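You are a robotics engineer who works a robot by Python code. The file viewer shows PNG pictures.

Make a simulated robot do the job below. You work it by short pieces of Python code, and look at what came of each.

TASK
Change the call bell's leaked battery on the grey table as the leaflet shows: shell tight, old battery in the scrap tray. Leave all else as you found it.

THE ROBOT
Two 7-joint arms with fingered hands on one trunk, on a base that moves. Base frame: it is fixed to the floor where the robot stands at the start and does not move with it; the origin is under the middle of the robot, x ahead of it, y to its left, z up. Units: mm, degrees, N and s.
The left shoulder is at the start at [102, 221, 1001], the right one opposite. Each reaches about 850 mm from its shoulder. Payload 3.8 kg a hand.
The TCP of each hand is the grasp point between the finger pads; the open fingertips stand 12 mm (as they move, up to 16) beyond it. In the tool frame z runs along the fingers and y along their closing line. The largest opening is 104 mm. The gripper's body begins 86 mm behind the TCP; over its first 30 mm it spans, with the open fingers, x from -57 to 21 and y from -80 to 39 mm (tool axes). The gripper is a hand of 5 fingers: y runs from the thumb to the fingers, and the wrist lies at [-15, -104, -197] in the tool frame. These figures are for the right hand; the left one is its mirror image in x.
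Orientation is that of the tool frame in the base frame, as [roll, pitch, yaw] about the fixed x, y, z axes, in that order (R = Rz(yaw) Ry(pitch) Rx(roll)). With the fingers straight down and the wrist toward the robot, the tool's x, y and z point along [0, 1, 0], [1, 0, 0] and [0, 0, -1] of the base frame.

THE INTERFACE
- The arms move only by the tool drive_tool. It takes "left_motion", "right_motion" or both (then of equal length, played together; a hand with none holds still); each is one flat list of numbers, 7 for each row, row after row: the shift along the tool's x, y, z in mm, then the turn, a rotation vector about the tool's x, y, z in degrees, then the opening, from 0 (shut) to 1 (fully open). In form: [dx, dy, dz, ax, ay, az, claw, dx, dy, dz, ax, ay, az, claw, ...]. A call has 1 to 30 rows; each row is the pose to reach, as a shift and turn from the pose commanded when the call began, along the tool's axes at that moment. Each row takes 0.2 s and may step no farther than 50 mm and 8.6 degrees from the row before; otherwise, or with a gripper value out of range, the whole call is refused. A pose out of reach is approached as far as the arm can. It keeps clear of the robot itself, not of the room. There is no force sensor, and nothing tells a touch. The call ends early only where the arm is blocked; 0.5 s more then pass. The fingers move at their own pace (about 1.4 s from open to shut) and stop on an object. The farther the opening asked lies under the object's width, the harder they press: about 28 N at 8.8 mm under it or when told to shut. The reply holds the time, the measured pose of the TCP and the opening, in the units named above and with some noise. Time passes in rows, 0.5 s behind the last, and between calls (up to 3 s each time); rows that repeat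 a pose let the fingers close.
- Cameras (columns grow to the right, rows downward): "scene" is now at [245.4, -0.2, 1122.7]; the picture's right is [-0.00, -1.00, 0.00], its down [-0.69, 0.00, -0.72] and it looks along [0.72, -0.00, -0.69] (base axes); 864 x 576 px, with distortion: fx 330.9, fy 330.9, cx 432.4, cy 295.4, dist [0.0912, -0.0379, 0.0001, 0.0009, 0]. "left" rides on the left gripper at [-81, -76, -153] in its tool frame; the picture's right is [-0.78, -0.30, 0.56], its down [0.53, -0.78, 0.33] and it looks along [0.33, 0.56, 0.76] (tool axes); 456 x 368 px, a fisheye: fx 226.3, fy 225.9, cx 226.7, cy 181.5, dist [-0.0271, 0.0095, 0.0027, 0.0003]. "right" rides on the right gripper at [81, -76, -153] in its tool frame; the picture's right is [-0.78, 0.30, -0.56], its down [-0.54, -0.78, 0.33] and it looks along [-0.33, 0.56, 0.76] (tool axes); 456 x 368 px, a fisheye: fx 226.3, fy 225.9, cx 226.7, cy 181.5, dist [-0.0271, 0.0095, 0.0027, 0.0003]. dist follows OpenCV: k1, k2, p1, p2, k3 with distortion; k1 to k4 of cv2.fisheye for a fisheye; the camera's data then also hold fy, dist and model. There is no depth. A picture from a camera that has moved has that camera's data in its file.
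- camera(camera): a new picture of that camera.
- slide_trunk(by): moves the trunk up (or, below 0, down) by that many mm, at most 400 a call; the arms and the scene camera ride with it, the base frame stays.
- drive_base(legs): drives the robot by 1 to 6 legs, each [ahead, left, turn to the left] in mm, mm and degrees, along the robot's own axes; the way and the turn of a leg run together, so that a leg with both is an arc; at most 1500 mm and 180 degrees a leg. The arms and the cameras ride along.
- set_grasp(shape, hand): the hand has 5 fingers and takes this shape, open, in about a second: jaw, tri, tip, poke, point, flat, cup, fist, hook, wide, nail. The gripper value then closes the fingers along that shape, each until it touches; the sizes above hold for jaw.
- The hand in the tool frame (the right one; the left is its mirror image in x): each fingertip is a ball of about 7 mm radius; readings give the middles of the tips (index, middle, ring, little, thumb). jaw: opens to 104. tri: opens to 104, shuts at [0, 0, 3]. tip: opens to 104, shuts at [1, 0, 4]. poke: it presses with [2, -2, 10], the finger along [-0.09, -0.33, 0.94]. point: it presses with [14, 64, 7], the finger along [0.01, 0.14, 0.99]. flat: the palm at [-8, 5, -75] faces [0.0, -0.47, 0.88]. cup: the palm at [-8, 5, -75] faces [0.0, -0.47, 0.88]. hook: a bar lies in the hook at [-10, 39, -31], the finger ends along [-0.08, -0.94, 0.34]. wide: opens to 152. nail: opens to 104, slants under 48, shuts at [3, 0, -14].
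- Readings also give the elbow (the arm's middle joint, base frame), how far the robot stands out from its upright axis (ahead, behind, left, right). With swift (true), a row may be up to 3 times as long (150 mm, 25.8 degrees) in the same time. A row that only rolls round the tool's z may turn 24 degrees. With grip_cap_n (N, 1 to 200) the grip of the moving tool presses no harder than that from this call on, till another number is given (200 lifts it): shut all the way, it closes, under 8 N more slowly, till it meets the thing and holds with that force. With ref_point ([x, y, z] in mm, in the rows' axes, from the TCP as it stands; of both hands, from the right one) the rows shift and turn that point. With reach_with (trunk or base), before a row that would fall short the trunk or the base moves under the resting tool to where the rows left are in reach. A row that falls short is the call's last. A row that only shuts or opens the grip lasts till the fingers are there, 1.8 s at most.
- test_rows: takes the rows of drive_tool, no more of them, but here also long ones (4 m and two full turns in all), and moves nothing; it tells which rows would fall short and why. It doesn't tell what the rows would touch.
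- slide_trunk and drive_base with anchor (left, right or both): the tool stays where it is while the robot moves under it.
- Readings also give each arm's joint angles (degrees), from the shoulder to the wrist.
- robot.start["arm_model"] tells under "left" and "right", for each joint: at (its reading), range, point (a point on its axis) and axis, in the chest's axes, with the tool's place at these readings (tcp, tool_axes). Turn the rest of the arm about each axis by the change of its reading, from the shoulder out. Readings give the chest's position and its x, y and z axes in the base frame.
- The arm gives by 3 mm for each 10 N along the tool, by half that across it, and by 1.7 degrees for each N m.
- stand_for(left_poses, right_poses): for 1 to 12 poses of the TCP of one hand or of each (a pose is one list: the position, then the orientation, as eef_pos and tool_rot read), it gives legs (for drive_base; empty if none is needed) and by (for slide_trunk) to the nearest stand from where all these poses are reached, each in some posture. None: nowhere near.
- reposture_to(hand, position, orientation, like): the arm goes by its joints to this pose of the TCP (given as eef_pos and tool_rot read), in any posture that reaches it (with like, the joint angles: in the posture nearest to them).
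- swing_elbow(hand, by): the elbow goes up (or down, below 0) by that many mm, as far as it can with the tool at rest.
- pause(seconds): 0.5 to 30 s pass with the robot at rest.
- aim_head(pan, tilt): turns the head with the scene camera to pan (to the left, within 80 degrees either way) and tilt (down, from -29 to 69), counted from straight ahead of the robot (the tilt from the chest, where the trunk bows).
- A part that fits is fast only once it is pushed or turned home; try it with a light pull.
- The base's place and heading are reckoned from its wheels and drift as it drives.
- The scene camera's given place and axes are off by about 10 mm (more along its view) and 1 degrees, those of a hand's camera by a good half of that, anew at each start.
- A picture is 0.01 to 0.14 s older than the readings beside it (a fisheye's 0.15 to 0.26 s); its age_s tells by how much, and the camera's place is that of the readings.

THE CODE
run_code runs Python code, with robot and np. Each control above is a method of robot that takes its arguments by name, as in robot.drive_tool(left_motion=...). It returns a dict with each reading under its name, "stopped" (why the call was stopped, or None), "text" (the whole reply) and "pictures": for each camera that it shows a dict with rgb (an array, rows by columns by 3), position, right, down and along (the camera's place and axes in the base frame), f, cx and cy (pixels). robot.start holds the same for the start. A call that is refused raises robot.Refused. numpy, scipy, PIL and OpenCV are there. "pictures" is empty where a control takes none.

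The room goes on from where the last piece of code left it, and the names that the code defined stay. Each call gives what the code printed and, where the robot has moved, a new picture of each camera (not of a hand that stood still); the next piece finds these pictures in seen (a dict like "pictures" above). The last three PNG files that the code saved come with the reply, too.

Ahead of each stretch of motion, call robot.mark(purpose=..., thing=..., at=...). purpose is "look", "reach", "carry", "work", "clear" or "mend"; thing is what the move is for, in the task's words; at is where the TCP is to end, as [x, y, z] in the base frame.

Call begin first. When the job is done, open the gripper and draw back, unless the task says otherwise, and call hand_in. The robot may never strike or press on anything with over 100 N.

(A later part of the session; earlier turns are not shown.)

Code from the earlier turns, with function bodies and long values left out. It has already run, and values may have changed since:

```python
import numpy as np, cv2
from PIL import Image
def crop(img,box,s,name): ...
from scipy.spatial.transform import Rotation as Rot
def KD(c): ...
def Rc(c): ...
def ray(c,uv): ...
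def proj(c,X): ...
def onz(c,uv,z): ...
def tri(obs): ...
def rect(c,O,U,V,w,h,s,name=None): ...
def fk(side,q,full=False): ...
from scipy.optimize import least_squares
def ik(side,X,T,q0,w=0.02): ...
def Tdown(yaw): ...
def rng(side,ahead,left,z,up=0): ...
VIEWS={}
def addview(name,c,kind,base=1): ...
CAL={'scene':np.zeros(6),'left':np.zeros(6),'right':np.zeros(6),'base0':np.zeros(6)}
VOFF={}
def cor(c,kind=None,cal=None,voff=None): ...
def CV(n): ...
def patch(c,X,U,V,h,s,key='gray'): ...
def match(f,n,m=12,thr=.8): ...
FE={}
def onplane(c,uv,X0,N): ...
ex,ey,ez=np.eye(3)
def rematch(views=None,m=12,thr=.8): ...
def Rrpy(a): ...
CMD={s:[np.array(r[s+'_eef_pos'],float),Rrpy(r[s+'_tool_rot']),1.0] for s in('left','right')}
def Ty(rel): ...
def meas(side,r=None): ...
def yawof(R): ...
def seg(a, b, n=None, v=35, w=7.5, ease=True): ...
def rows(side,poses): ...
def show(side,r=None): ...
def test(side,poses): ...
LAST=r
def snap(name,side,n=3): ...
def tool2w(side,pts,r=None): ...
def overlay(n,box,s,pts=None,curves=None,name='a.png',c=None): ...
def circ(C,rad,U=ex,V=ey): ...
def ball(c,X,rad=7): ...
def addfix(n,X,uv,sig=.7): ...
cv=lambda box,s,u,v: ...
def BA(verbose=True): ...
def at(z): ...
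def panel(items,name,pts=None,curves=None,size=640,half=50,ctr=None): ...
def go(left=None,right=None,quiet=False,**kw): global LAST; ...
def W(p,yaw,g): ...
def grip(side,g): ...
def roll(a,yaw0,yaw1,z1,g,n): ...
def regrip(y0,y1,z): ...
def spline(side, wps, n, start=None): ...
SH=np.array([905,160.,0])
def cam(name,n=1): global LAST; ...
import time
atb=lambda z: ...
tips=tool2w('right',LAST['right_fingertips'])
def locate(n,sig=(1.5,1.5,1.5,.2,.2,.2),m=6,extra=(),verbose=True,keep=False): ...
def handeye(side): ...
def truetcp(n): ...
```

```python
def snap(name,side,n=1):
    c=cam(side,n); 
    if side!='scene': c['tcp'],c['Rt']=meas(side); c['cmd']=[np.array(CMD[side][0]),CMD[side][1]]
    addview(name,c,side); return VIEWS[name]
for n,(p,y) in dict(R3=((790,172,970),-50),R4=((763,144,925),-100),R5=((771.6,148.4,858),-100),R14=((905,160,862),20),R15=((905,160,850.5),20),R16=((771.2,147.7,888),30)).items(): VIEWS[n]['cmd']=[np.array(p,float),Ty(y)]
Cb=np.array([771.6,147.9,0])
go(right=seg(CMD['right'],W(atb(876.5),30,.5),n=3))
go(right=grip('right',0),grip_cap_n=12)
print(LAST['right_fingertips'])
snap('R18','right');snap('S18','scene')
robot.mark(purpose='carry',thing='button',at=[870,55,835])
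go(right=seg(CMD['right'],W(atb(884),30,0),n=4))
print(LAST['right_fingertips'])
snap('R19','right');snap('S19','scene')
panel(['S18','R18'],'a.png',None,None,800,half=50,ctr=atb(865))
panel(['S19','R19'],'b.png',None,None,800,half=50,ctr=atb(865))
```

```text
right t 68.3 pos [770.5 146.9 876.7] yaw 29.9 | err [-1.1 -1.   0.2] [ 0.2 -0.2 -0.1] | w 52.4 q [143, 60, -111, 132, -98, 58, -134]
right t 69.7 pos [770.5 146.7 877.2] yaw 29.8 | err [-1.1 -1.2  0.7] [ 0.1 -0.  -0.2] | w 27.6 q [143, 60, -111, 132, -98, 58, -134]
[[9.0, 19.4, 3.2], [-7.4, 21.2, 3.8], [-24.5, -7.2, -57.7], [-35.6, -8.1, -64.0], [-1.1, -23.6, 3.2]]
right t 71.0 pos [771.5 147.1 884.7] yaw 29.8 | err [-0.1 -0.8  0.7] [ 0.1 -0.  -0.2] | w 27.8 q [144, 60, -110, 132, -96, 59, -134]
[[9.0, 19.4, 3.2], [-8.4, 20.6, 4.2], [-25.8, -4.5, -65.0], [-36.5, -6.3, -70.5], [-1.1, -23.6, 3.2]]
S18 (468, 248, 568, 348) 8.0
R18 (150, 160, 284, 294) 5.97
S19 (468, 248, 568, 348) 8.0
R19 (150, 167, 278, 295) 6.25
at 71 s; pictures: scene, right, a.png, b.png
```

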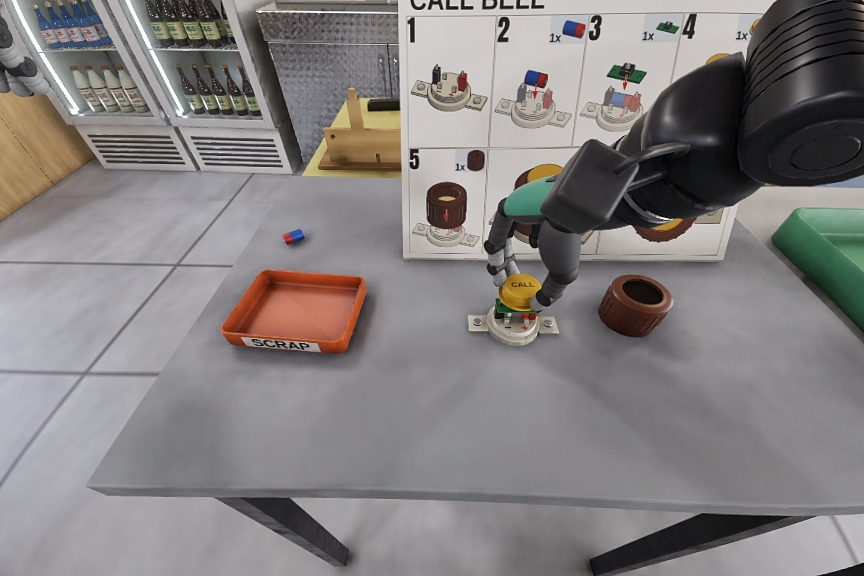

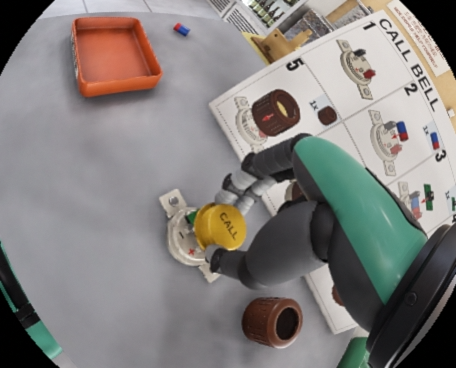

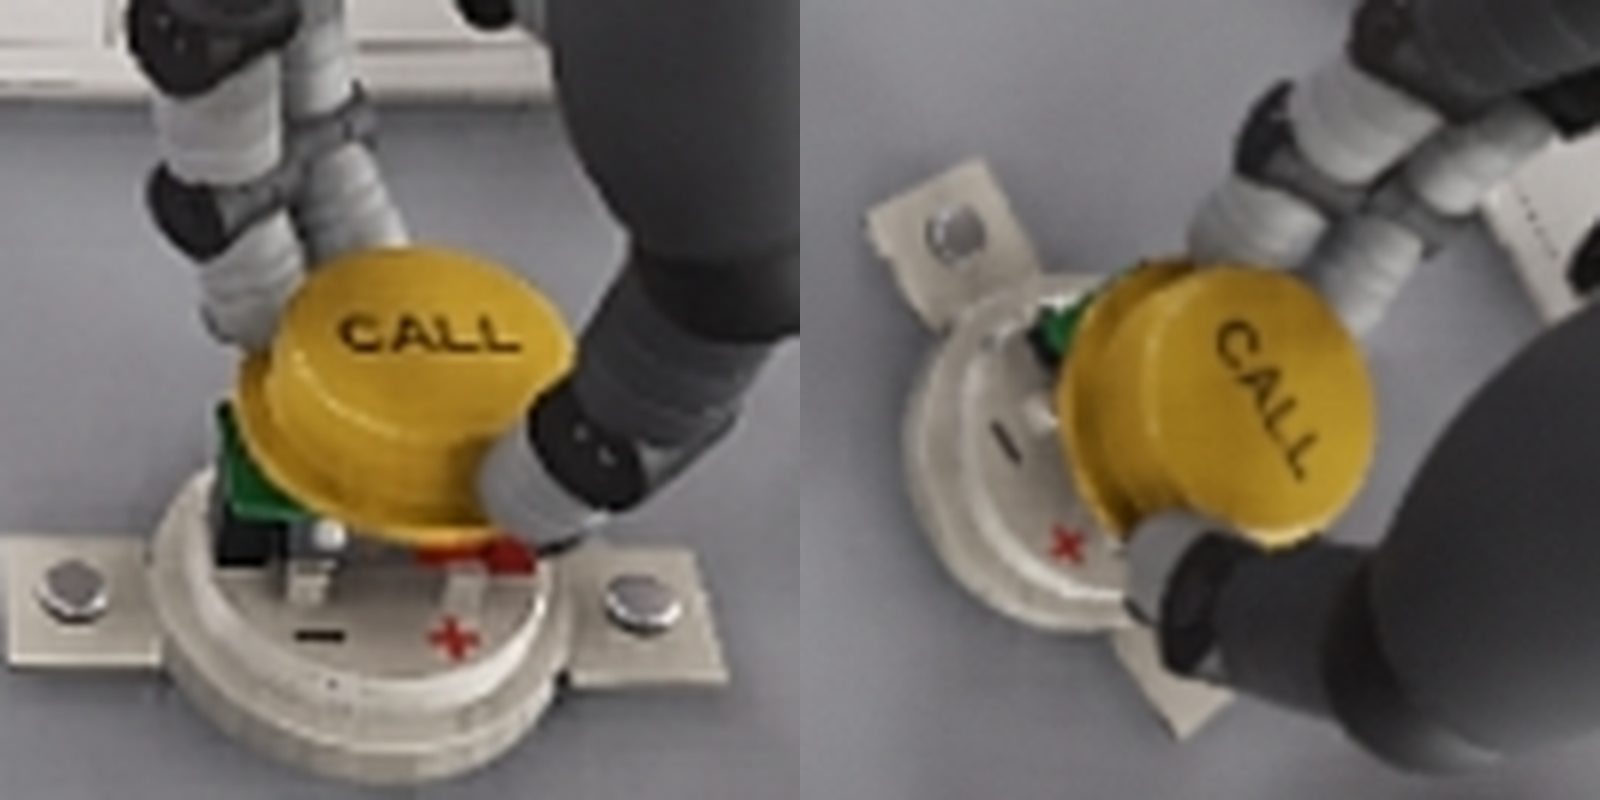

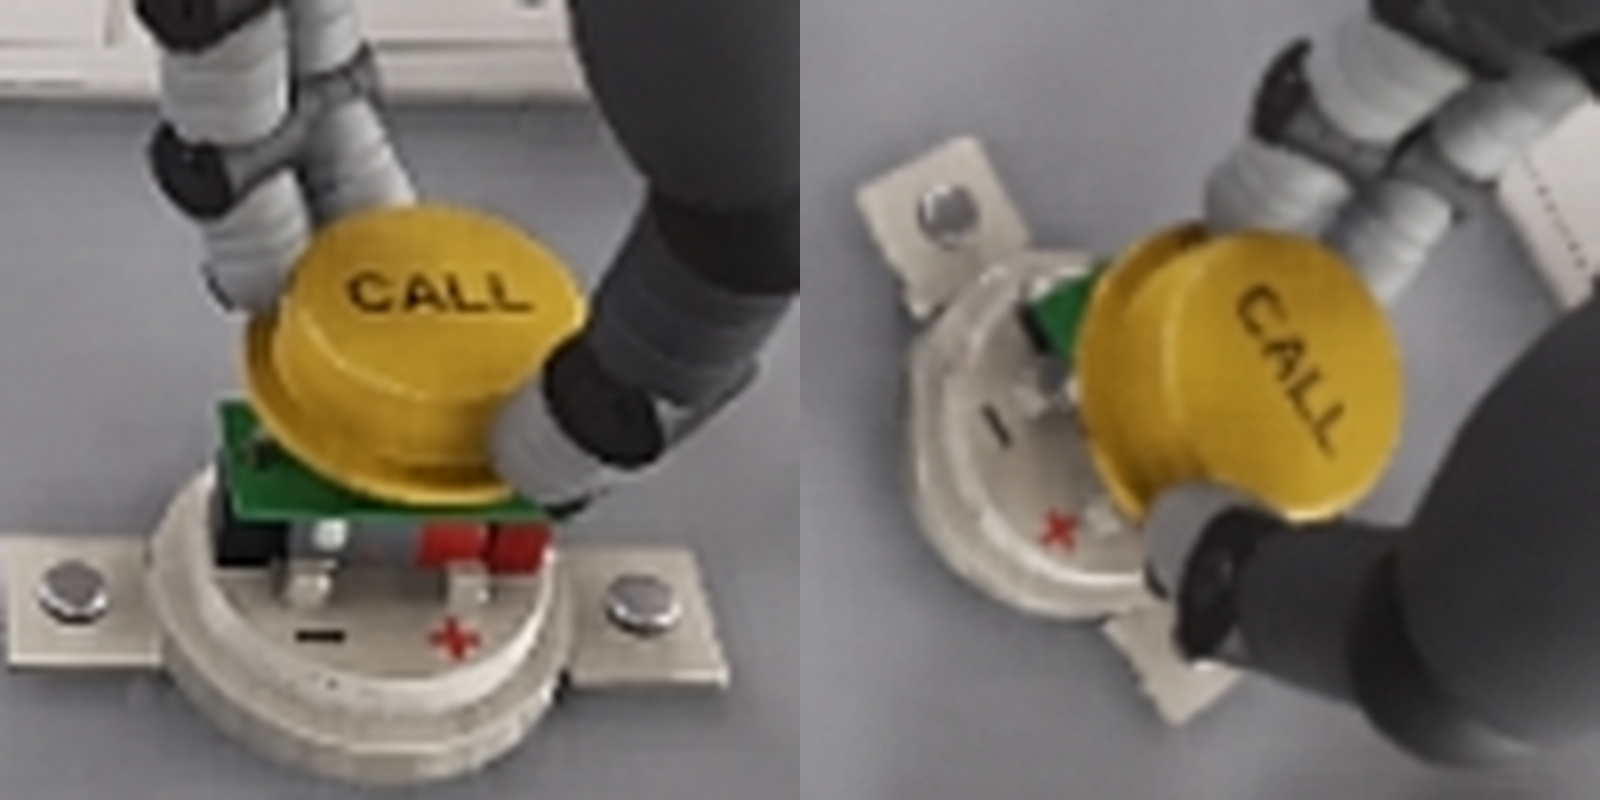

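```python
for p,y in [((860,70),30),((860,70),0),((840,80),0),((985,170),10)]:
    print(p,y); t=robot.test_rows(right_motion=rows('right',[W(atb(900),30,0),W([p[0],p[1],890],y,0),W([p[0],p[1],834],y,0)])); print(t['text'].split('\n')[0])
```

```text
(860, 70) 30
right hand would fall short: row 2, 3 (row 2: joint 4 at its end (1 is at the shoulder); short by 26.0 mm and 0.0 degrees; the last pose is in reach with the trunk moved by 100.0 mm; with reach_with the robot looks for a place from which the rows are in reach)
(860, 70) 0
right hand would fall short: row 2, 3 (row 2: joint 4 at its end (1 is at the shoulder); short by 49.0 mm and 13.0 degrees; the last pose is in reach with the trunk moved by 100.0 mm; with reach_with the robot looks for a place from which the rows are in reach)
(840, 80) 0
right hand would fall short: row 2, 3 (row 2: joint 4 at its end (1 is at the shoulder); short by 33.0 mm and 10.0 degrees; the last pose is in reach with the trunk moved by 100.0 mm; with reach_with the robot looks for a place from which the rows are in reach)
(985, 170) 10
every row is in reach
at 71 s; pictures: scene
```

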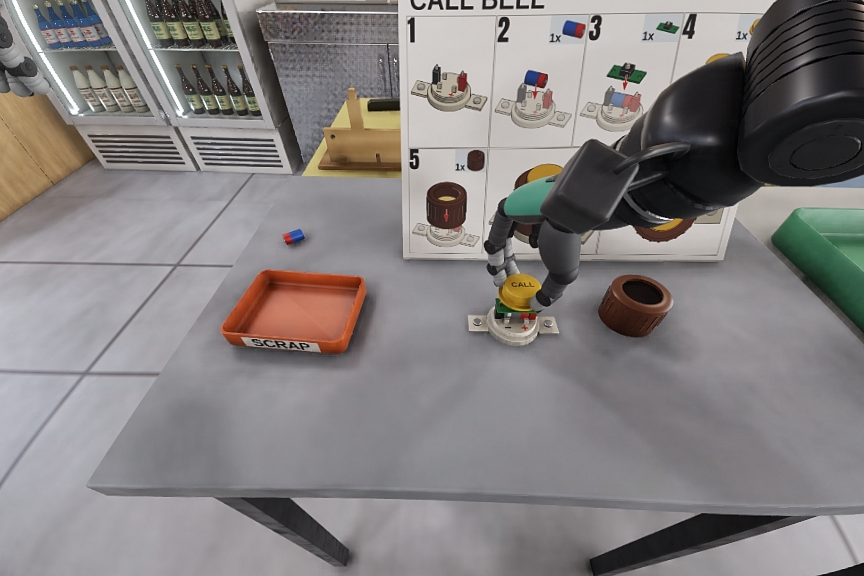

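```python
BT=np.array([990,168.,0])
robot.mark(purpose='carry',thing='button',at=[990,168,834.5])
go(right=spline('right',[(atb(898)+[3,0,0],29,0),([810,152,908],24,0),([860,156,908],20,0)],6)+[W([860,156,908],20,0)])
snap('R20','right');snap('S20','scene')
go(right=spline('right',[([950,164,903],13,0),(BT+[-4,0,880],10,0),(BT+[0,0,841],10,0)],9))
snap('R21','right');snap('S21','scene')
locate('R20');locate('S20')
panel(['S20','R20'],'a.png',None,None,800,half=40,ctr=at(850))
panel(['S21','R21'],'b.png',None,None,600,half=50,ctr=BT+[0,0,835])
```

```text
right t 72.8 pos [858.6 156.  907.8] yaw 20.2 | err [-1.4  0.  -0.2] [-0.  -0.2  0.2] | w 27.8 q [146, 74, -108, 131, -94, 67, -141]
right t 75.0 pos [990.2 166.3 841.4] yaw 10.1 | err [ 0.2 -1.7  0.4] [-0.1 -0.2  0.1] | w 27.1 q [136, 94, -109, 128, -102, 63, -154]
R20 voff [-0.58, 0.87, -1.72, -0.04, -0.08, 0.03] n 11 ['plus', 'minus'] res 0.10 max 0.17
S20 voff [-0.18, 0.06, 0.19, 0.01, 0.0, 0.01] n 15 ['plus', 'minus'] res 0.04 max 0.21
S20 (476, 269, 554, 347) 10.256
R20 (84, 124, 174, 214) 8.889
S21 (669, 265, 741, 337) 8.333
R21 (152, 157, 288, 293) 4.412
at 75 s; pictures: scene, right, a.png, b.png
```

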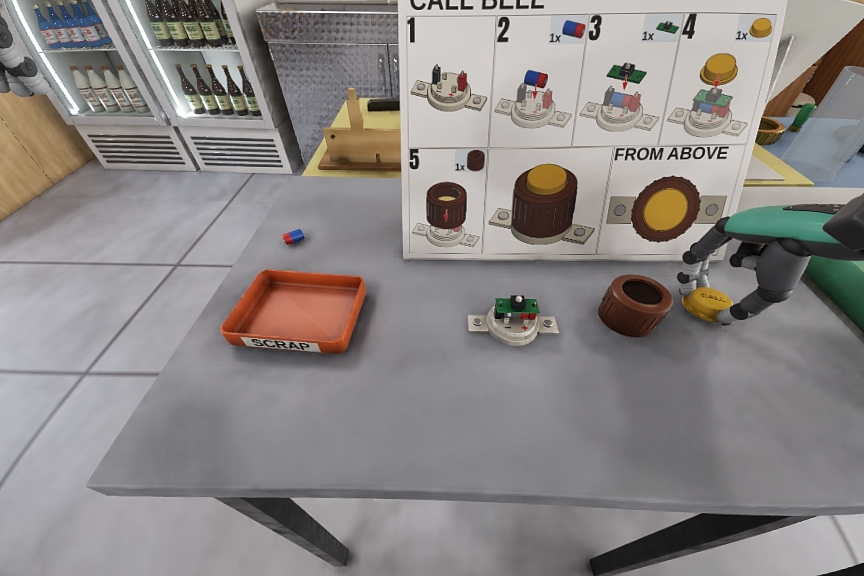

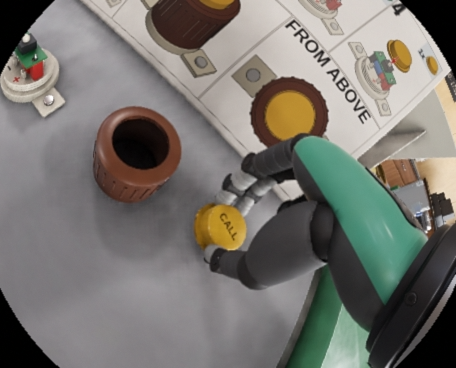

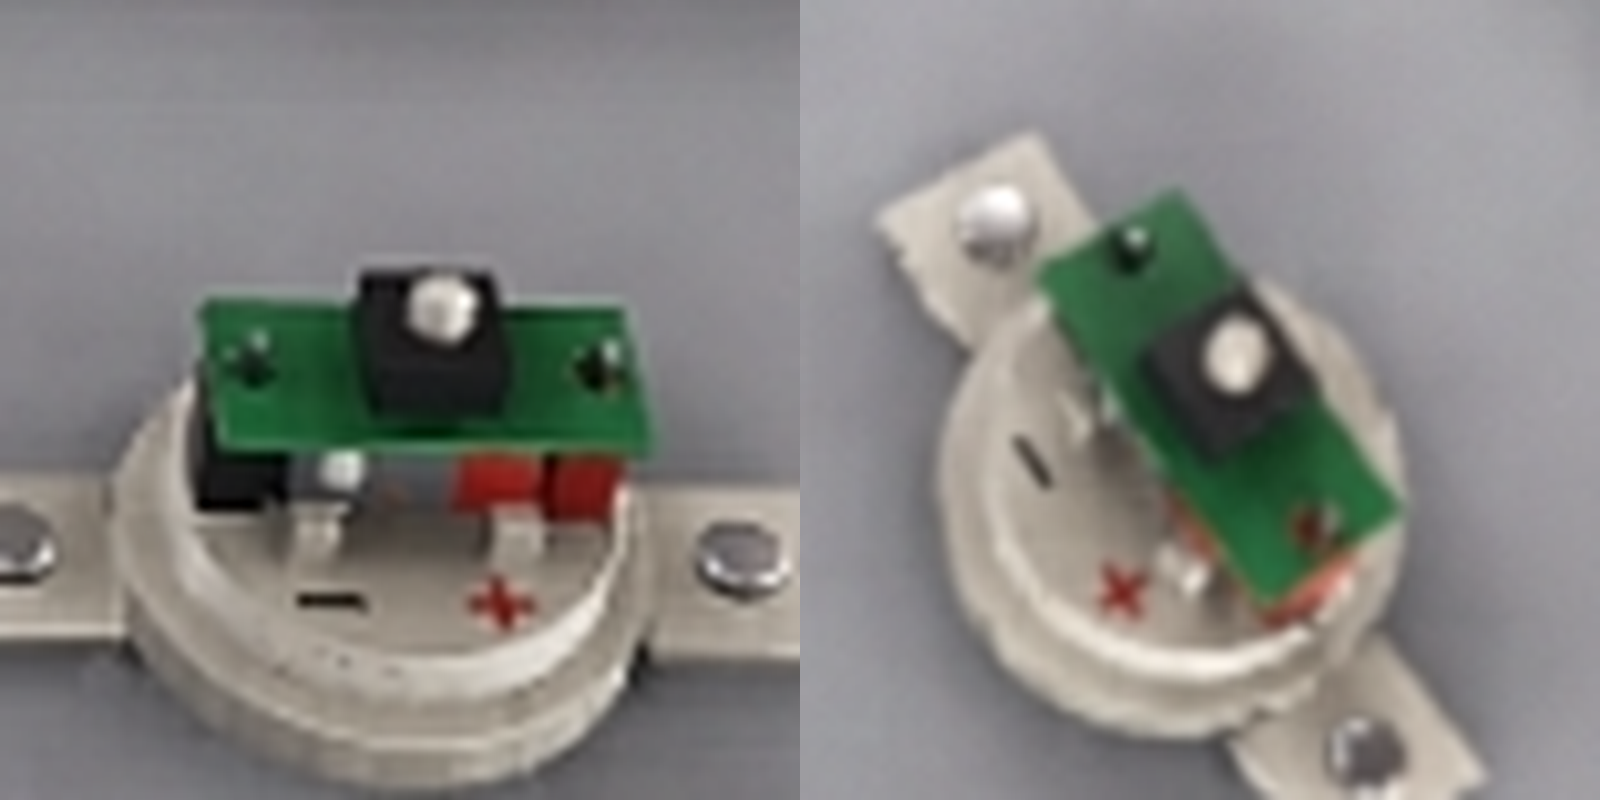

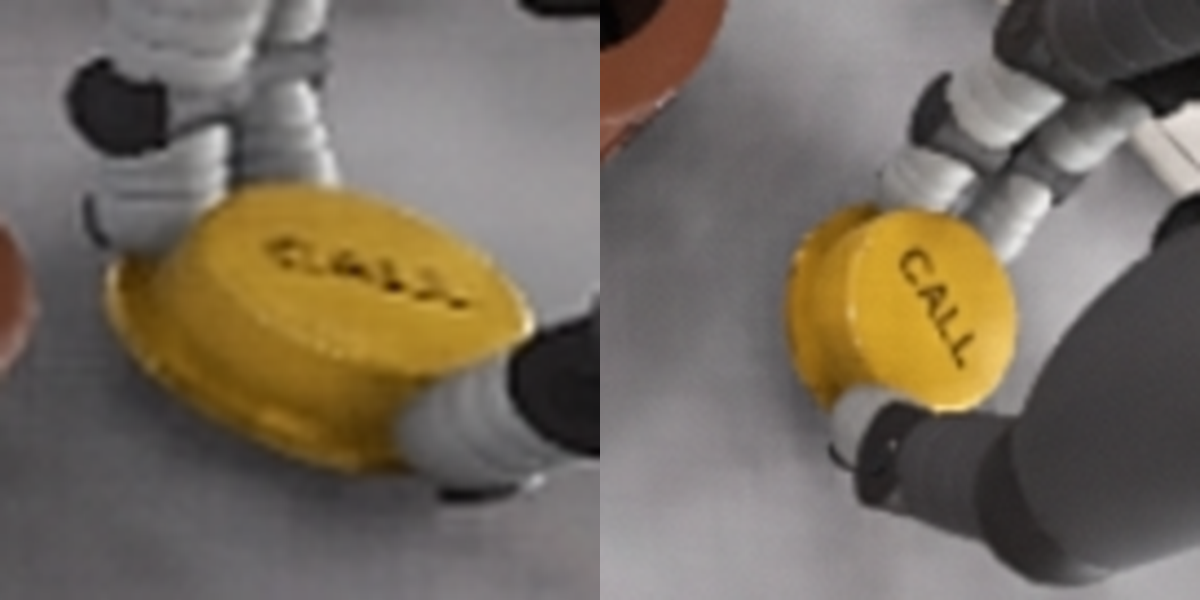

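```python
go(right=seg(CMD['right'],W(BT+[0,0,834.3],10,0),n=2))
snap('R22','right');snap('S22','scene')
bs,ss=(476,269),10.256; br,sr=(84,124),8.889
def T2(us,ur,ns='S20',nr='R20'):
    X,e=tri([(CV(ns),cv(bs,ss,*us)),(CV(nr),cv(br,sr,ur[0]-800,ur[1]))]); return X,[x.tolist() for x in e]
for nm,us,ur in [('brd farL',(203,298),(1180,187)),('brd nearL',(222,440),(1038,266)),('brd farR',(626,309),(1403,500)),('brd nearR',(655,444),(1268,596)),
  ('stem',(443,305),(1238,352)),('holeL',(250,373),(1129,251)),('holeR',(597,377),(1313,528)),('pinL',(260,337),(1136,234)),('pinR',(612,350),(1328,517)),
  ('sw farL',(358,270),(1242,283)),('sw farR',(492,272),(1317,380)),('sw nearR bot',(500,415),(1214,467)),('rib R',(518,530),(1185,572)),('red post near R bot',(612,520),(1272,628))]:
    print(nm,*T2(us,ur))
```

```text
right t 75.8 pos [988.6 167.5 833.9] yaw 10.1 | err [-1.4 -0.5 -0.4] [-0.1 -0.2  0.1] | w 27.1 q [135, 94, -110, 128, -103, 62, -153]
brd farL [749.8 158.  856.4] [[-0.0, -0.0], [-0.0, 0.0]]
brd nearL [748.9 138.9 855.6] [[-0.2, -0.3], [-0.1, 0.4]]
brd farR [793.4 155.2 857.8] [[-0.5, -0.6], [-0.2, 0.8]]
brd nearR [792.6 137.  856.7] [[-0.4, -0.4], [-0.1, 0.6]]
stem [771.5 147.2 866.6] [[-0.0, -0.0], [-0.0, 0.1]]
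holeL [753.1 148.4 855.6] [[-0.3, -0.4], [-0.2, 0.6]]
holeR [789.3 146.5 855.9] [[-0.0, -0.0], [-0.0, 0.0]]
pinL [753.5 148.  861.4] [[-0.1, -0.2], [-0.1, 0.3]]
pinR [789.9 146.7 860. ] [[-0.1, -0.1], [-0.0, 0.2]]
sw farL [764.6 153.8 864.3] [[0.3, 0.4], [0.2, -0.5]]
sw farR [778.1 153.3 864.8] [[0.0, 0.1], [0.0, -0.1]]
sw nearR bot [778.  141.5 856. ] [[-0.2, -0.2], [-0.1, 0.3]]
rib R [782.6 137.6 841. ] [[0.3, 0.3], [0.1, -0.4]]
red post near R bot [793.6 142.2 837.8] [[-0.2, -0.2], [-0.1, 0.4]]
at 76 s; pictures: scene, right
```

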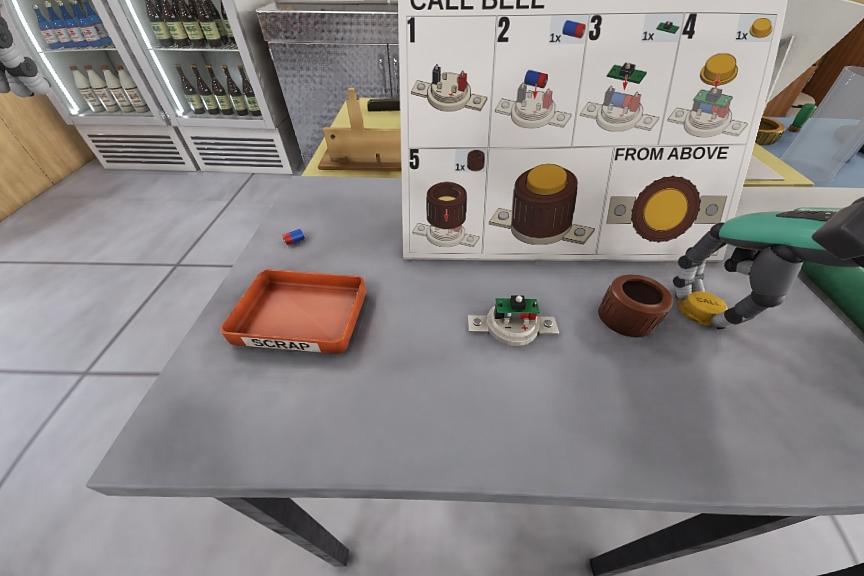

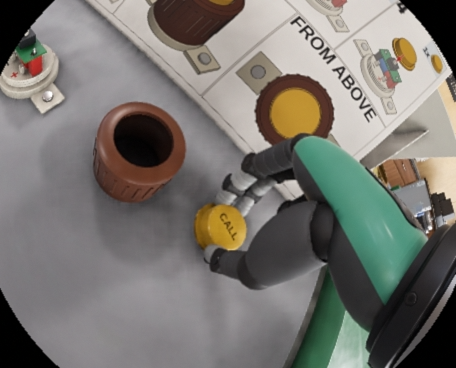

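```python
for n in ('R5','R6','R7','R11','R16','R18','R19','R20','R21','R22','S16','S20','S22'): locate(n,keep=True,verbose=False)
VS=np.array([.8,.8,.8,.1,.1,.1])
t0=time.time();BA();print(time.time()-t0)
for n in VIEWS:
    if n in VOFF and 'tcp' in VIEWS[n]:
        p,R=truetcp(n); c=VIEWS[n]; print(n,np.round(VOFF[n],1).tolist(),'true-read',p-c['tcp'],'true-cmd',(p-c['cmd'][0]) if 'cmd' in c else None,'yaw %.1f'%yawof(R))
p,R=truetcp('R19'); tp=np.array([[9.0,19.4,3.2],[-8.4,20.6,4.2],[-1.1,-23.6,3.2]])@R.T+p
im1=overlay('S19',(480,255,570,345),9,tp,[ball(CV('S19'),t) for t in tp],None); im2=overlay('R19',(170,170,280,280),810/110,tp,[ball(CV('R19'),t) for t in tp],None)
Image.fromarray(np.hstack([im1,im2[:810]])).save('a.png')
```

```text
scene [10.78, -0.47, -8.84, 0.43, -0.11, 0.18] [0.77, 0.7, 0.93, 0.09, 0.11, 0.1]
left [-7.29, -3.11, -8.96, -0.11, 0.23, 0.62] [1.55, 1.34, 1.32, 0.16, 0.14, 0.15]
right [1.16, 0.43, 11.88, -0.04, 0.23, -0.36] [0.44, 0.42, 0.57, 0.09, 0.08, 0.1]
base0 [0.67, 10.11, 0.0, 0.01, 0.01, -2.51] [1.19, 1.27, 0.44, 0.05, 0.05, 0.12]
{'S0': (21, 0.09, 0.8), 'L0': (21, 0.1, 0.8), 'R0': (2, 0.34, 0.5), 'S2': (23, 0.11, 0.3), 'L2': (6, 0.17, 0.3), 'R2': (16, 0.14, 0.9), 'R3': (17, 0.09, 0.4), 'R4': (12, 0.26, 1.5), 'S4': (12, 0.14, 1.2), 'R5': (2, 0.11, 0.2), 'R6': (10, 0.19, 0.7), 'R7': (4, 0.25, 0.4), 'R11': (4, 0.17, 0.2), 'S13': (12, 0.07, 1.0), 'R14': (11, 0.08, 0.2), 'S14': (24, 0.05, 0.7), 'R15': (5, 0.08, 0.1), 'S15': (17, 0.04, 0.4), 'R16': (10, 0.12, 0.9), 'S16': (11, 0.03, 0.1), 'R18': (10, 0.1, 0.2), 'R19': (10, 0.06, 0.2), 'R20': (11, 0.06, 0.2), 'S20': (15, 0.04, 0.2), 'R21': (8, 0.09, 2.1), 'R22': (7, 0.14, 2.3), 'S22': (20, 0.06, 0.2)}
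fix [[0.3, -0.3], [-0.4, -0.2], [1.1, -0.7], [-0.4, -0.9], [-1.5, 0.0], [-0.2, -0.8]]
call [771.4 148.4 877.2] [0.4 0.4 0.7] 7
scrL [731.3 150.1 825. ] [0.4 0.4 0.8] 8
scrR [811.3 146.4 825.5] [0.4 0.5 0.9] 4
batt [478.5 312.1 827.8] [0.9 1.  0.9] 5
plus [779.6 131.6 836.8] [0.3 0.4 0.6] 11
minus [761.7 132.3 836.8] [0.3 0.4 0.7] 9
call2 [770.7 147.8 877.5] [0.5 0.6 0.9] 2
tabRn [820.9 135.  822.5] [0.5 0.7 1.2] 2
tabRf [821.7 157.3 823.9] [0.5 0.8 1.3] 2
13.187268495559692
R3 [-0.5, -0.3, 0.8, 0.0, -0.0, -0.0] true-read [-0.4  0.3  1. ] true-cmd [-1.1  0.   0.1] yaw -50.0
R4 [-0.2, 0.3, 0.3, -0.0, -0.0, -0.1] true-read [-1.1 -1.  -1.2] true-cmd [-1.2 -0.2 -1.2] yaw -100.0
R5 [-0.4, -1.0, -0.4, 0.1, -0.0, 0.0] true-read [-0.6  1.3  0.5] true-cmd [-0.8  1.8 -0.1] yaw -100.0
R6 [-1.3, 0.4, -0.2, -0.1, -0.0, 0.1] true-read [-1.   0.4 -1.5] true-cmd None yaw -54.9
R7 [0.5, 1.8, 0.5, -0.1, -0.0, 0.2] true-read [ 1.2  0.5 -0.1] true-cmd None yaw 45.1
R11 [-0.0, -0.2, -0.5, 0.0, 0.0, -0.0] true-read [0.  1.4 0.1] true-cmd None yaw 49.9
R13 [-2.7, 2.1, 1.4, -0.0, -0.3, 0.1] true-read [ 0.1 -0.7 -3.2] true-cmd None yaw 50.0
R14 [0.5, -0.5, 0.6, 0.1, -0.0, -0.0] true-read [-0.6 -0.1  0.2] true-cmd [-0.1  0.7 -2.8] yaw 19.9
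R15 [0.7, -0.6, -0.4, 0.0, 0.1, -0.0] true-read [-1.1  0.   1. ] true-cmd [-0.9 -0.9  0.2] yaw 20.0
R16 [0.2, 0.5, -1.3, -0.0, 0.0, -0.1] true-read [-0.5 -0.7  1. ] true-cmd [-1.4 -0.3 -0.3] yaw 29.8
R18 [-0.7, -1.0, 1.0, 0.0, -0.0, -0.1] true-read [-0.8  0.6 -1. ] true-cmd [-1.9 -0.6 -0.3] yaw 29.9
R19 [0.2, 0.7, 0.5, -0.1, -0.0, 0.0] true-read [-2.   0.  -1.2] true-cmd [-2.1 -0.8 -0.5] yaw 29.7
R20 [-0.5, 0.5, -0.9, 0.0, -0.0, 0.0] true-read [ 0.6 -0.4  0.1] true-cmd [-0.8 -0.4 -0.1] yaw 20.2
R21 [0.0, 0.0, -0.9, 0.0, 0.0, -0.0] true-read [-0.   0.2  0.6] true-cmd [ 0.2 -1.5  1. ] yaw 10.2
R22 [1.2, -0.9, -0.4, 0.1, 0.0, -0.0] true-read [ 0.5 -0.1  1.1] true-cmd [-0.9 -0.6  0.7] yaw 10.1
at 76 s; pictures: a.png
```

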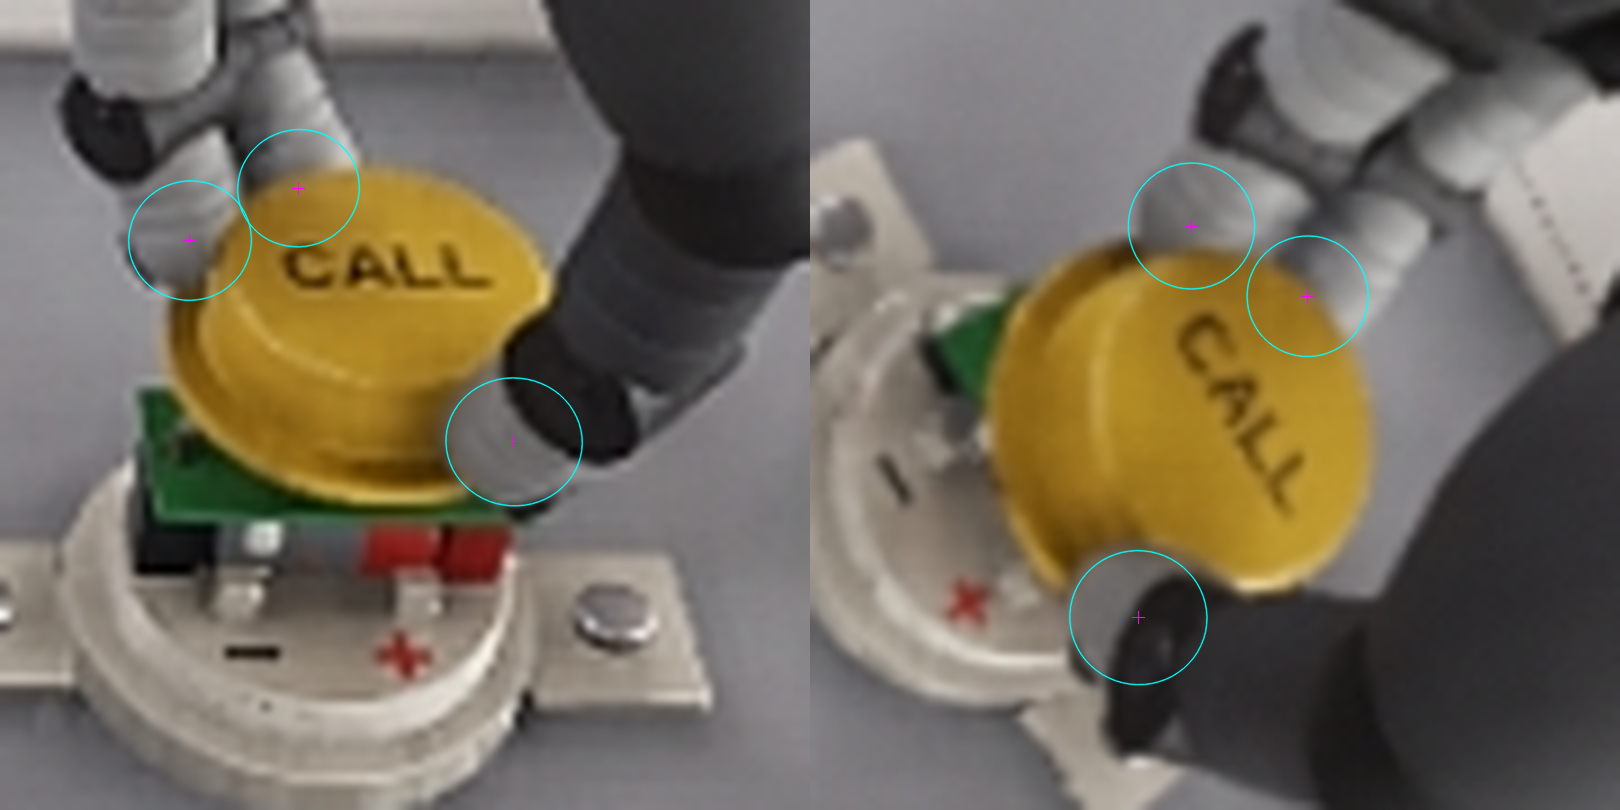

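```python
snap('L22','left')
locate('L22',sig=(3,3,3,.3,.3,.3))
NB=FE['batt']['X'].copy()
def cyl(C,ang,L=28,rad=8.5):
    U=np.array([np.cos(np.radians(ang)),np.sin(np.radians(ang)),0]); V=np.cross(ez,U)
    return [circ(C+U*L/2,rad,V,ez),circ(C-U*L/2,rad,V,ez),np.array([C-U*L/2+ez*rad,C+U*L/2+ez*rad])]
panel(['S22','L22','R16'],'a.png',None,cyl(NB,207),600,half=30,ctr=NB)
panel(['S0','L0'],'b.png',None,cyl(NB,207),600,half=30,ctr=NB)
def tst(side,wps):
    t=robot.test_rows(**{side+'_motion':rows(side,[W(p,y,.4) for p,y in wps])}); print(t['text'].split('\n')[0])
tst('left',[(at(930),-2.6),(at(849),-2.6),(at(930),-2.6),([530,160,900],0),(NB+[0,0,80],27),(NB+[0,0,3],27)])
tst('left',[(NB+[0,0,80],-60),(NB+[0,0,80],-120),(NB+[0,0,80],-153),(NB+[0,0,3],-153)])
tst('left',[(NB+[0,0,80],27),(NB+[0,0,3],27),([600,200,920],-40),([680,160,920],-100),([720,150,910],-150),(at(900),-182.6),(at(849),-182.6)])
tst('left',[(NB+[0,0,80],27),(NB+[0,0,3],27),([600,200,920],70),([680,160,920],110),([720,150,910],150),(at(900),177.4),(at(849),177.4)])
print(robot.stand_for(left_poses=[list(NB+[0,0,3])+list(Rot.from_matrix(Ty(-153)).as_euler('xyz',degrees=True)),list(at(849))+list(Rot.from_matrix(Ty(-2.6)).as_euler('xyz',degrees=True))])['text'])
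```

```text
L22 voff [0.41, 0.33, 0.14, -0.06, -0.02, -0.03] n 5 [] res 0.07 max 0.17
S22 (273, 216, 313, 256) 15.0
L22 (301, 127, 335, 161) 17.647
R16 (161, 12, 197, 48) 16.667
S0 (127, 331, 171, 375) 13.636
L0 (295, 232, 333, 270) 15.789
every row is in reach
left hand would fall short: row 3, 4 (row 3: joint 5, 6 at its end (1 is at the shoulder); short by 2.0 mm and 23.0 degrees; no clear posture reaches the last pose from here; it does with the base 100.0 mm ahead and 0.0 to the left; it does with the tool turned by [27.0, 14.0, 0.0] degrees about the base axes; with reach_with the robot looks for a place from which the rows are in reach)
left hand would fall short: row 6, 7 (row 6: joint 2, 6, 7 at its end (1 is at the shoulder); short by 12.0 mm and 65.0 degrees; another posture of the arm reaches the last pose; with reach_with the robot looks for a place from which the rows are in reach)
left hand would fall short: row 5, 6, 7 (row 5: the arm would meet the robot's body; short by 29.0 mm and 27.0 degrees; another posture of the arm reaches the last pose; with reach_with the robot looks for a place from which the rows are in reach)
legs: [[150.0, -75.0, 0.0]]
by: 0.0
at 76 s; pictures: scene, a.png, b.png
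```

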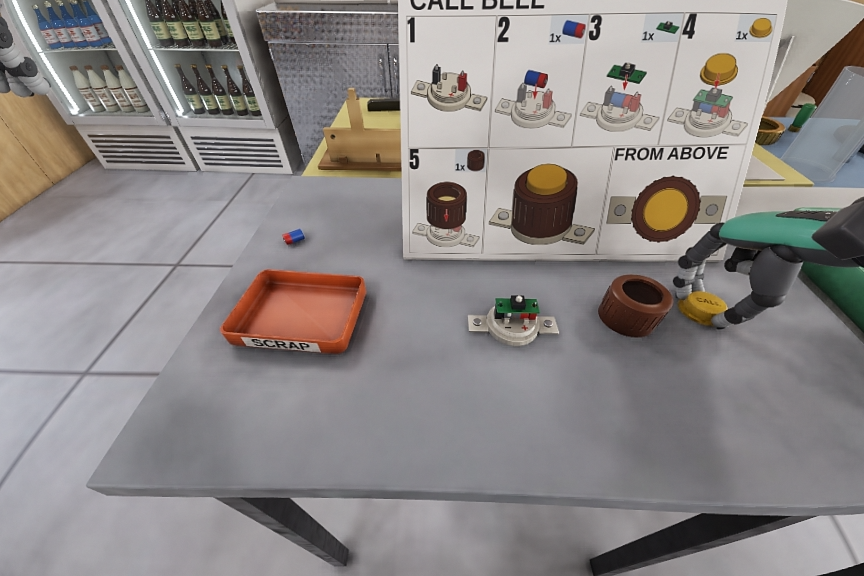

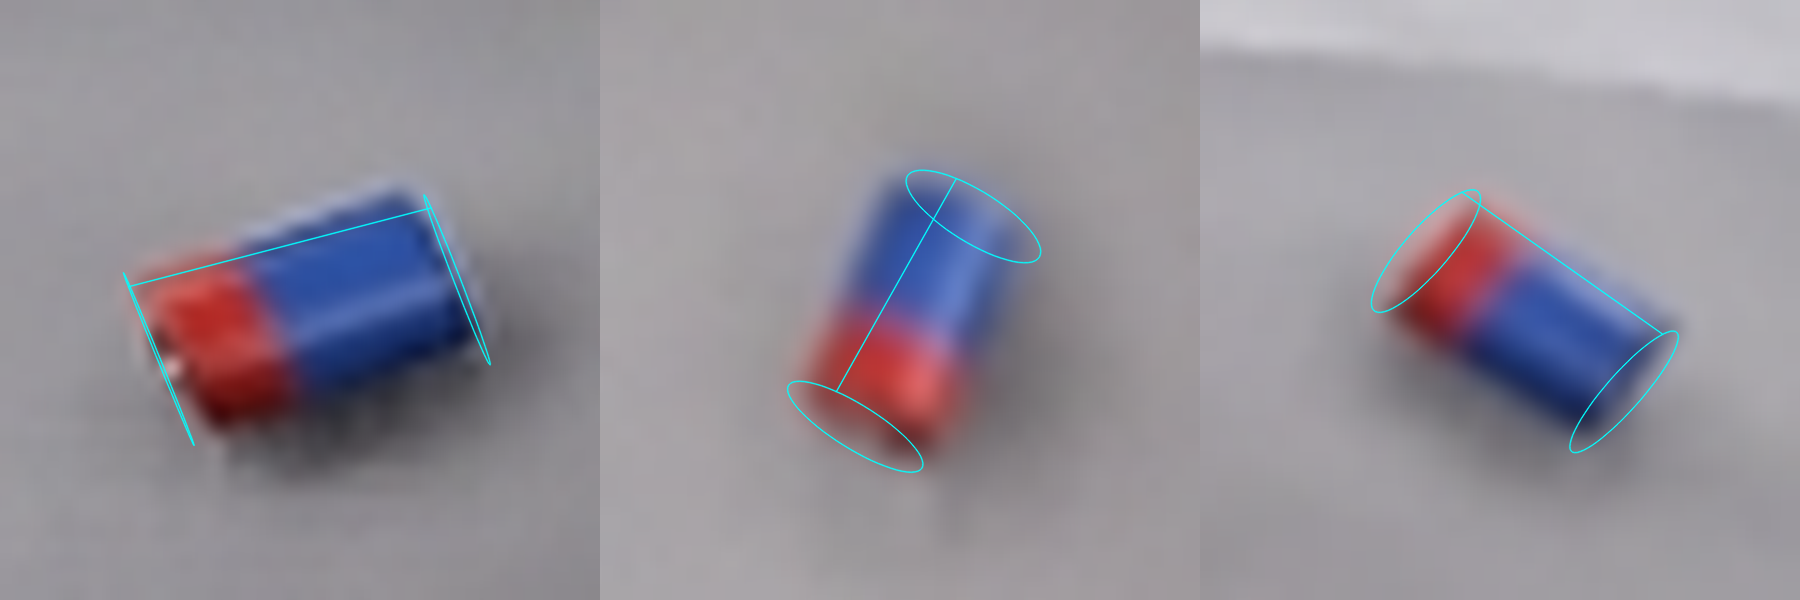

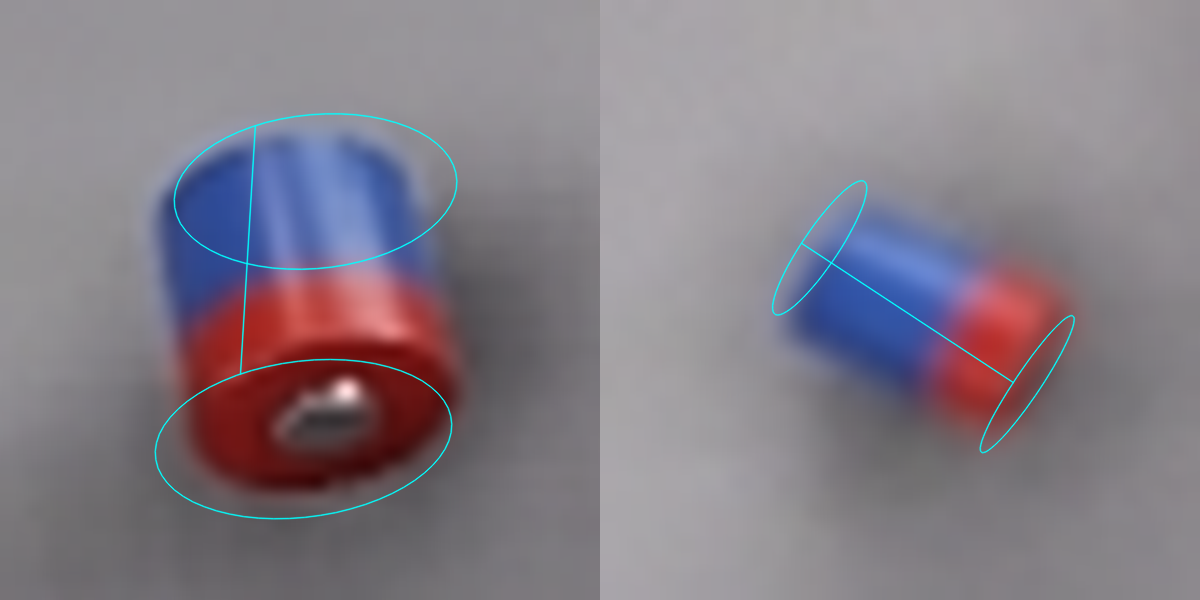

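```python
tst('right',[(BT+[0,0,900],10),(at(900),-2.6),(at(849),-2.6),(at(900),-2.6),([540,160,890],15),([540,160,850],15),([530,180,890],20),(NB+[0,0,60],35),(NB+[0,0,3],35)])
tst('right',[(BT+[0,0,900],10),(at(900),-2.6),([530,180,890],20),(NB+[0,0,60],35),(NB+[0,0,3],35),(NB+[0,0,60],35),([540,220,910],0),([620,170,910],-60),([700,150,910],-120),(at(900),-170),(at(890),-182.6),(at(849),-182.6),(at(849),-192)])
def ikw(side,p,yaw,q0):
    CAw=np.array(LAST['chest axes']).T; CPw=np.array(LAST['chest position'])
    q,e=ik(side,CAw.T@(np.array(p,float)-CPw),CAw.T@Ty(yaw),np.array(q0,float)); X,T,pts=fk(side,q,True)
    return q,e,pts@CAw.T+CPw
q=VIEWS and [144,16,-120,100,-65,106,-11]
for y in(-100,-130,-160,-182.6):
    q,e,pts=ikw('right',at(849),y,q); print(y,np.round(q),round(e,1),'elbow',pts[3],'wrist',pts[5])
```

```text
every row is in reach
right hand would fall short: row 11, 12, 13 (row 11: joint 7 at its end (1 is at the shoulder); short by 4.0 mm and 123.0 degrees; another posture of the arm reaches the last pose; with reach_with the robot looks for a place from which the rows are in reach)
-100 [ 144.   16. -120.  101.  -65.  105.  -11.] 0.0 elbow [ 946.1   15.5 1153.5] wrist [ 665.8  151.1 1046.2]
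-130 [ 141.   15. -122.   90.  -51.  107.    9.] 0.0 elbow [ 940.    23.3 1142.5] wrist [ 681.6  203.3 1046.2]
-160 [ 140.   17. -125.   84.  -37.  103.   30.] 0.0 elbow [ 953.    24.1 1135.3] wrist [ 721.4  240.7 1046.2]
-182.6 [ 141.   21. -128.   84.  -29.   97.   46.] 0.0 elbow [ 974.1   17.8 1134.8] wrist [ 760.9  252.7 1046.2]
at 76 s; pictures: scene
```

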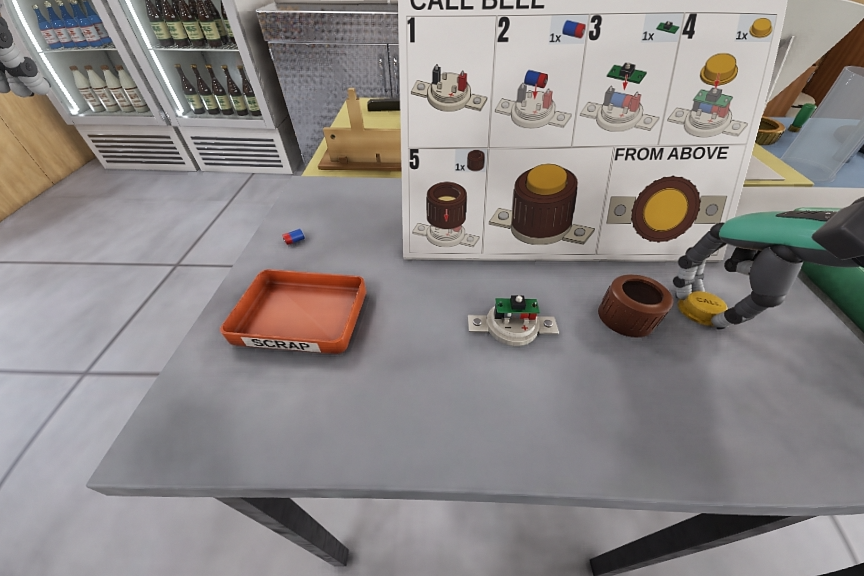

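```python
def tst(side,wps):
    p0,R0_,_=CMD[side]; y0=yawof(R0_); o=[]
    for p,y in wps: o+=list(R0_.T@(np.array(p,float)-p0))+[0,0,-(y-y0),.4]
    t=robot.test_rows(**{side+'_motion':[float(x) for x in o]}); print(t['text'].split('\n')[0])
tst('right',[(BT+[0,0,900],10),(at(900),-2.6),([530,180,890],20),(NB+[0,0,60],35),(NB+[0,0,3],35),(NB+[0,0,60],35),([540,220,910],0),([620,170,910],-60),([700,150,910],-120),(at(900),-170),(at(890),-182.6),(at(849),-182.6),(at(849),-192)])
tst('left',[(NB+[0,0,80],35),(NB+[0,0,3],35),(NB+[0,0,50],35),([600,200,920],-40),([680,160,920],-100),([720,150,910],-150),(at(900),-182.6),(at(849),-182.6)])
tst('left',[(at(930),-2.6),(at(859),-2.6),(at(930),-2.6),([600,100,960],-10),([330,60,960],-20)])
```

```text
every row is in reach
every row is in reach
every row is in reach
at 76 s; pictures: scene
```

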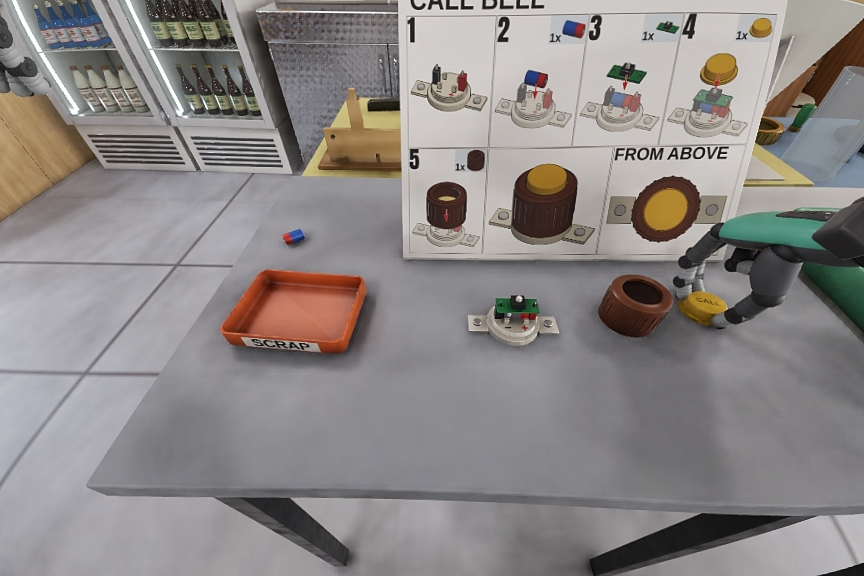

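```python
q=LAST['left_joint angles']
for p,y in [(at(930),-2.6),(at(849),-2.6),([530,160,860],15),(NB+[0,0,3],35),([540,250,900],0),([600,200,920],-40),([640,180,920],-70),([680,160,920],-100),([700,155,915],-125),([720,150,910],-150),(at(900),-182.6),(at(849),-182.6)]:
    q,e,pts=ikw('left',p,y,q); print(y,np.round(q),round(e,1),'elbow',pts[3],'wrist',pts[5])
tst('left',[(NB+[0,0,80],35),(NB+[0,0,3],35),(NB+[0,0,50],35),([600,200,920],-40),([680,160,920],-100),([720,150,910],-150),(at(900),-182.6),(at(849),-182.6),(at(849)+[8,8,-5],-192)])
```

```text
-2.6 [ 103.    4.  -65.  105.   50. -115.   80.] 0.0 elbow [455.6  70.5 985.2] wrist [ 751.5   44.1 1127.3]
-2.6 [  96.    7.  -73.  109.   43. -109.   84.] 0.0 elbow [439.   65.5 944.5] wrist [ 751.5   44.1 1046.3]
15 [  89.   49.  -59.  134.   52. -110.   83.] 0.0 elbow [241.6 -17.3 945.1] wrist [ 542.6   55.3 1057.2]
35 [  92.   40.  -65.   99.   41. -103.   81.] 0.0 elbow [280.7  14.8 944.7] wrist [ 526.2  217.9 1028.1]
0 [ 95.  45. -58. 114.  56. -97.  58.] 0.0 elbow [260.1   3.3 963. ] wrist [ 525.1  145.6 1097.2]
-40 [ 92.  43. -51. 116.  73. -87.  26.] 0.0 elbow [263.6   4.5 954.9] wrist [ 521.4  129.6 1117.2]
-70 [ 91.  36. -49. 109.  86. -86.  -3.] 0.0 elbow [292.9  22.3 942.5] wrist [ 536.8  158.3 1117.2]
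-100 [ 92.  25. -49.  98.  97. -93. -29.] 0.0 elbow [344.7  46.6 938.8] wrist [ 579.7  192.8 1117.2]
-125 [  94.   15.  -51.   85.  103. -102.  -52.] 0.0 elbow [393.   61.1 944.9] wrist [ 623.   227.1 1112.2]
-150 [  97.    5.  -53.   72.  106. -114.  -73.] 0.0 elbow [446.9  68.2 960.5] wrist [ 680.7  247.9 1107.3]
-182.6 [ 121.  -11.  -91.   46.  134. -115. -116.] 0.1 elbow [ 531.3   52.  1059.3] wrist [ 790.8  251.3 1097.3]
-182.6 [ 116.   -9.  -94.   49.  131. -110. -117.] 0.0 elbow [ 524.5   57.8 1036.5] wrist [ 790.8  251.3 1046.3]
every row is in reach
at 76 s; pictures: scene
```

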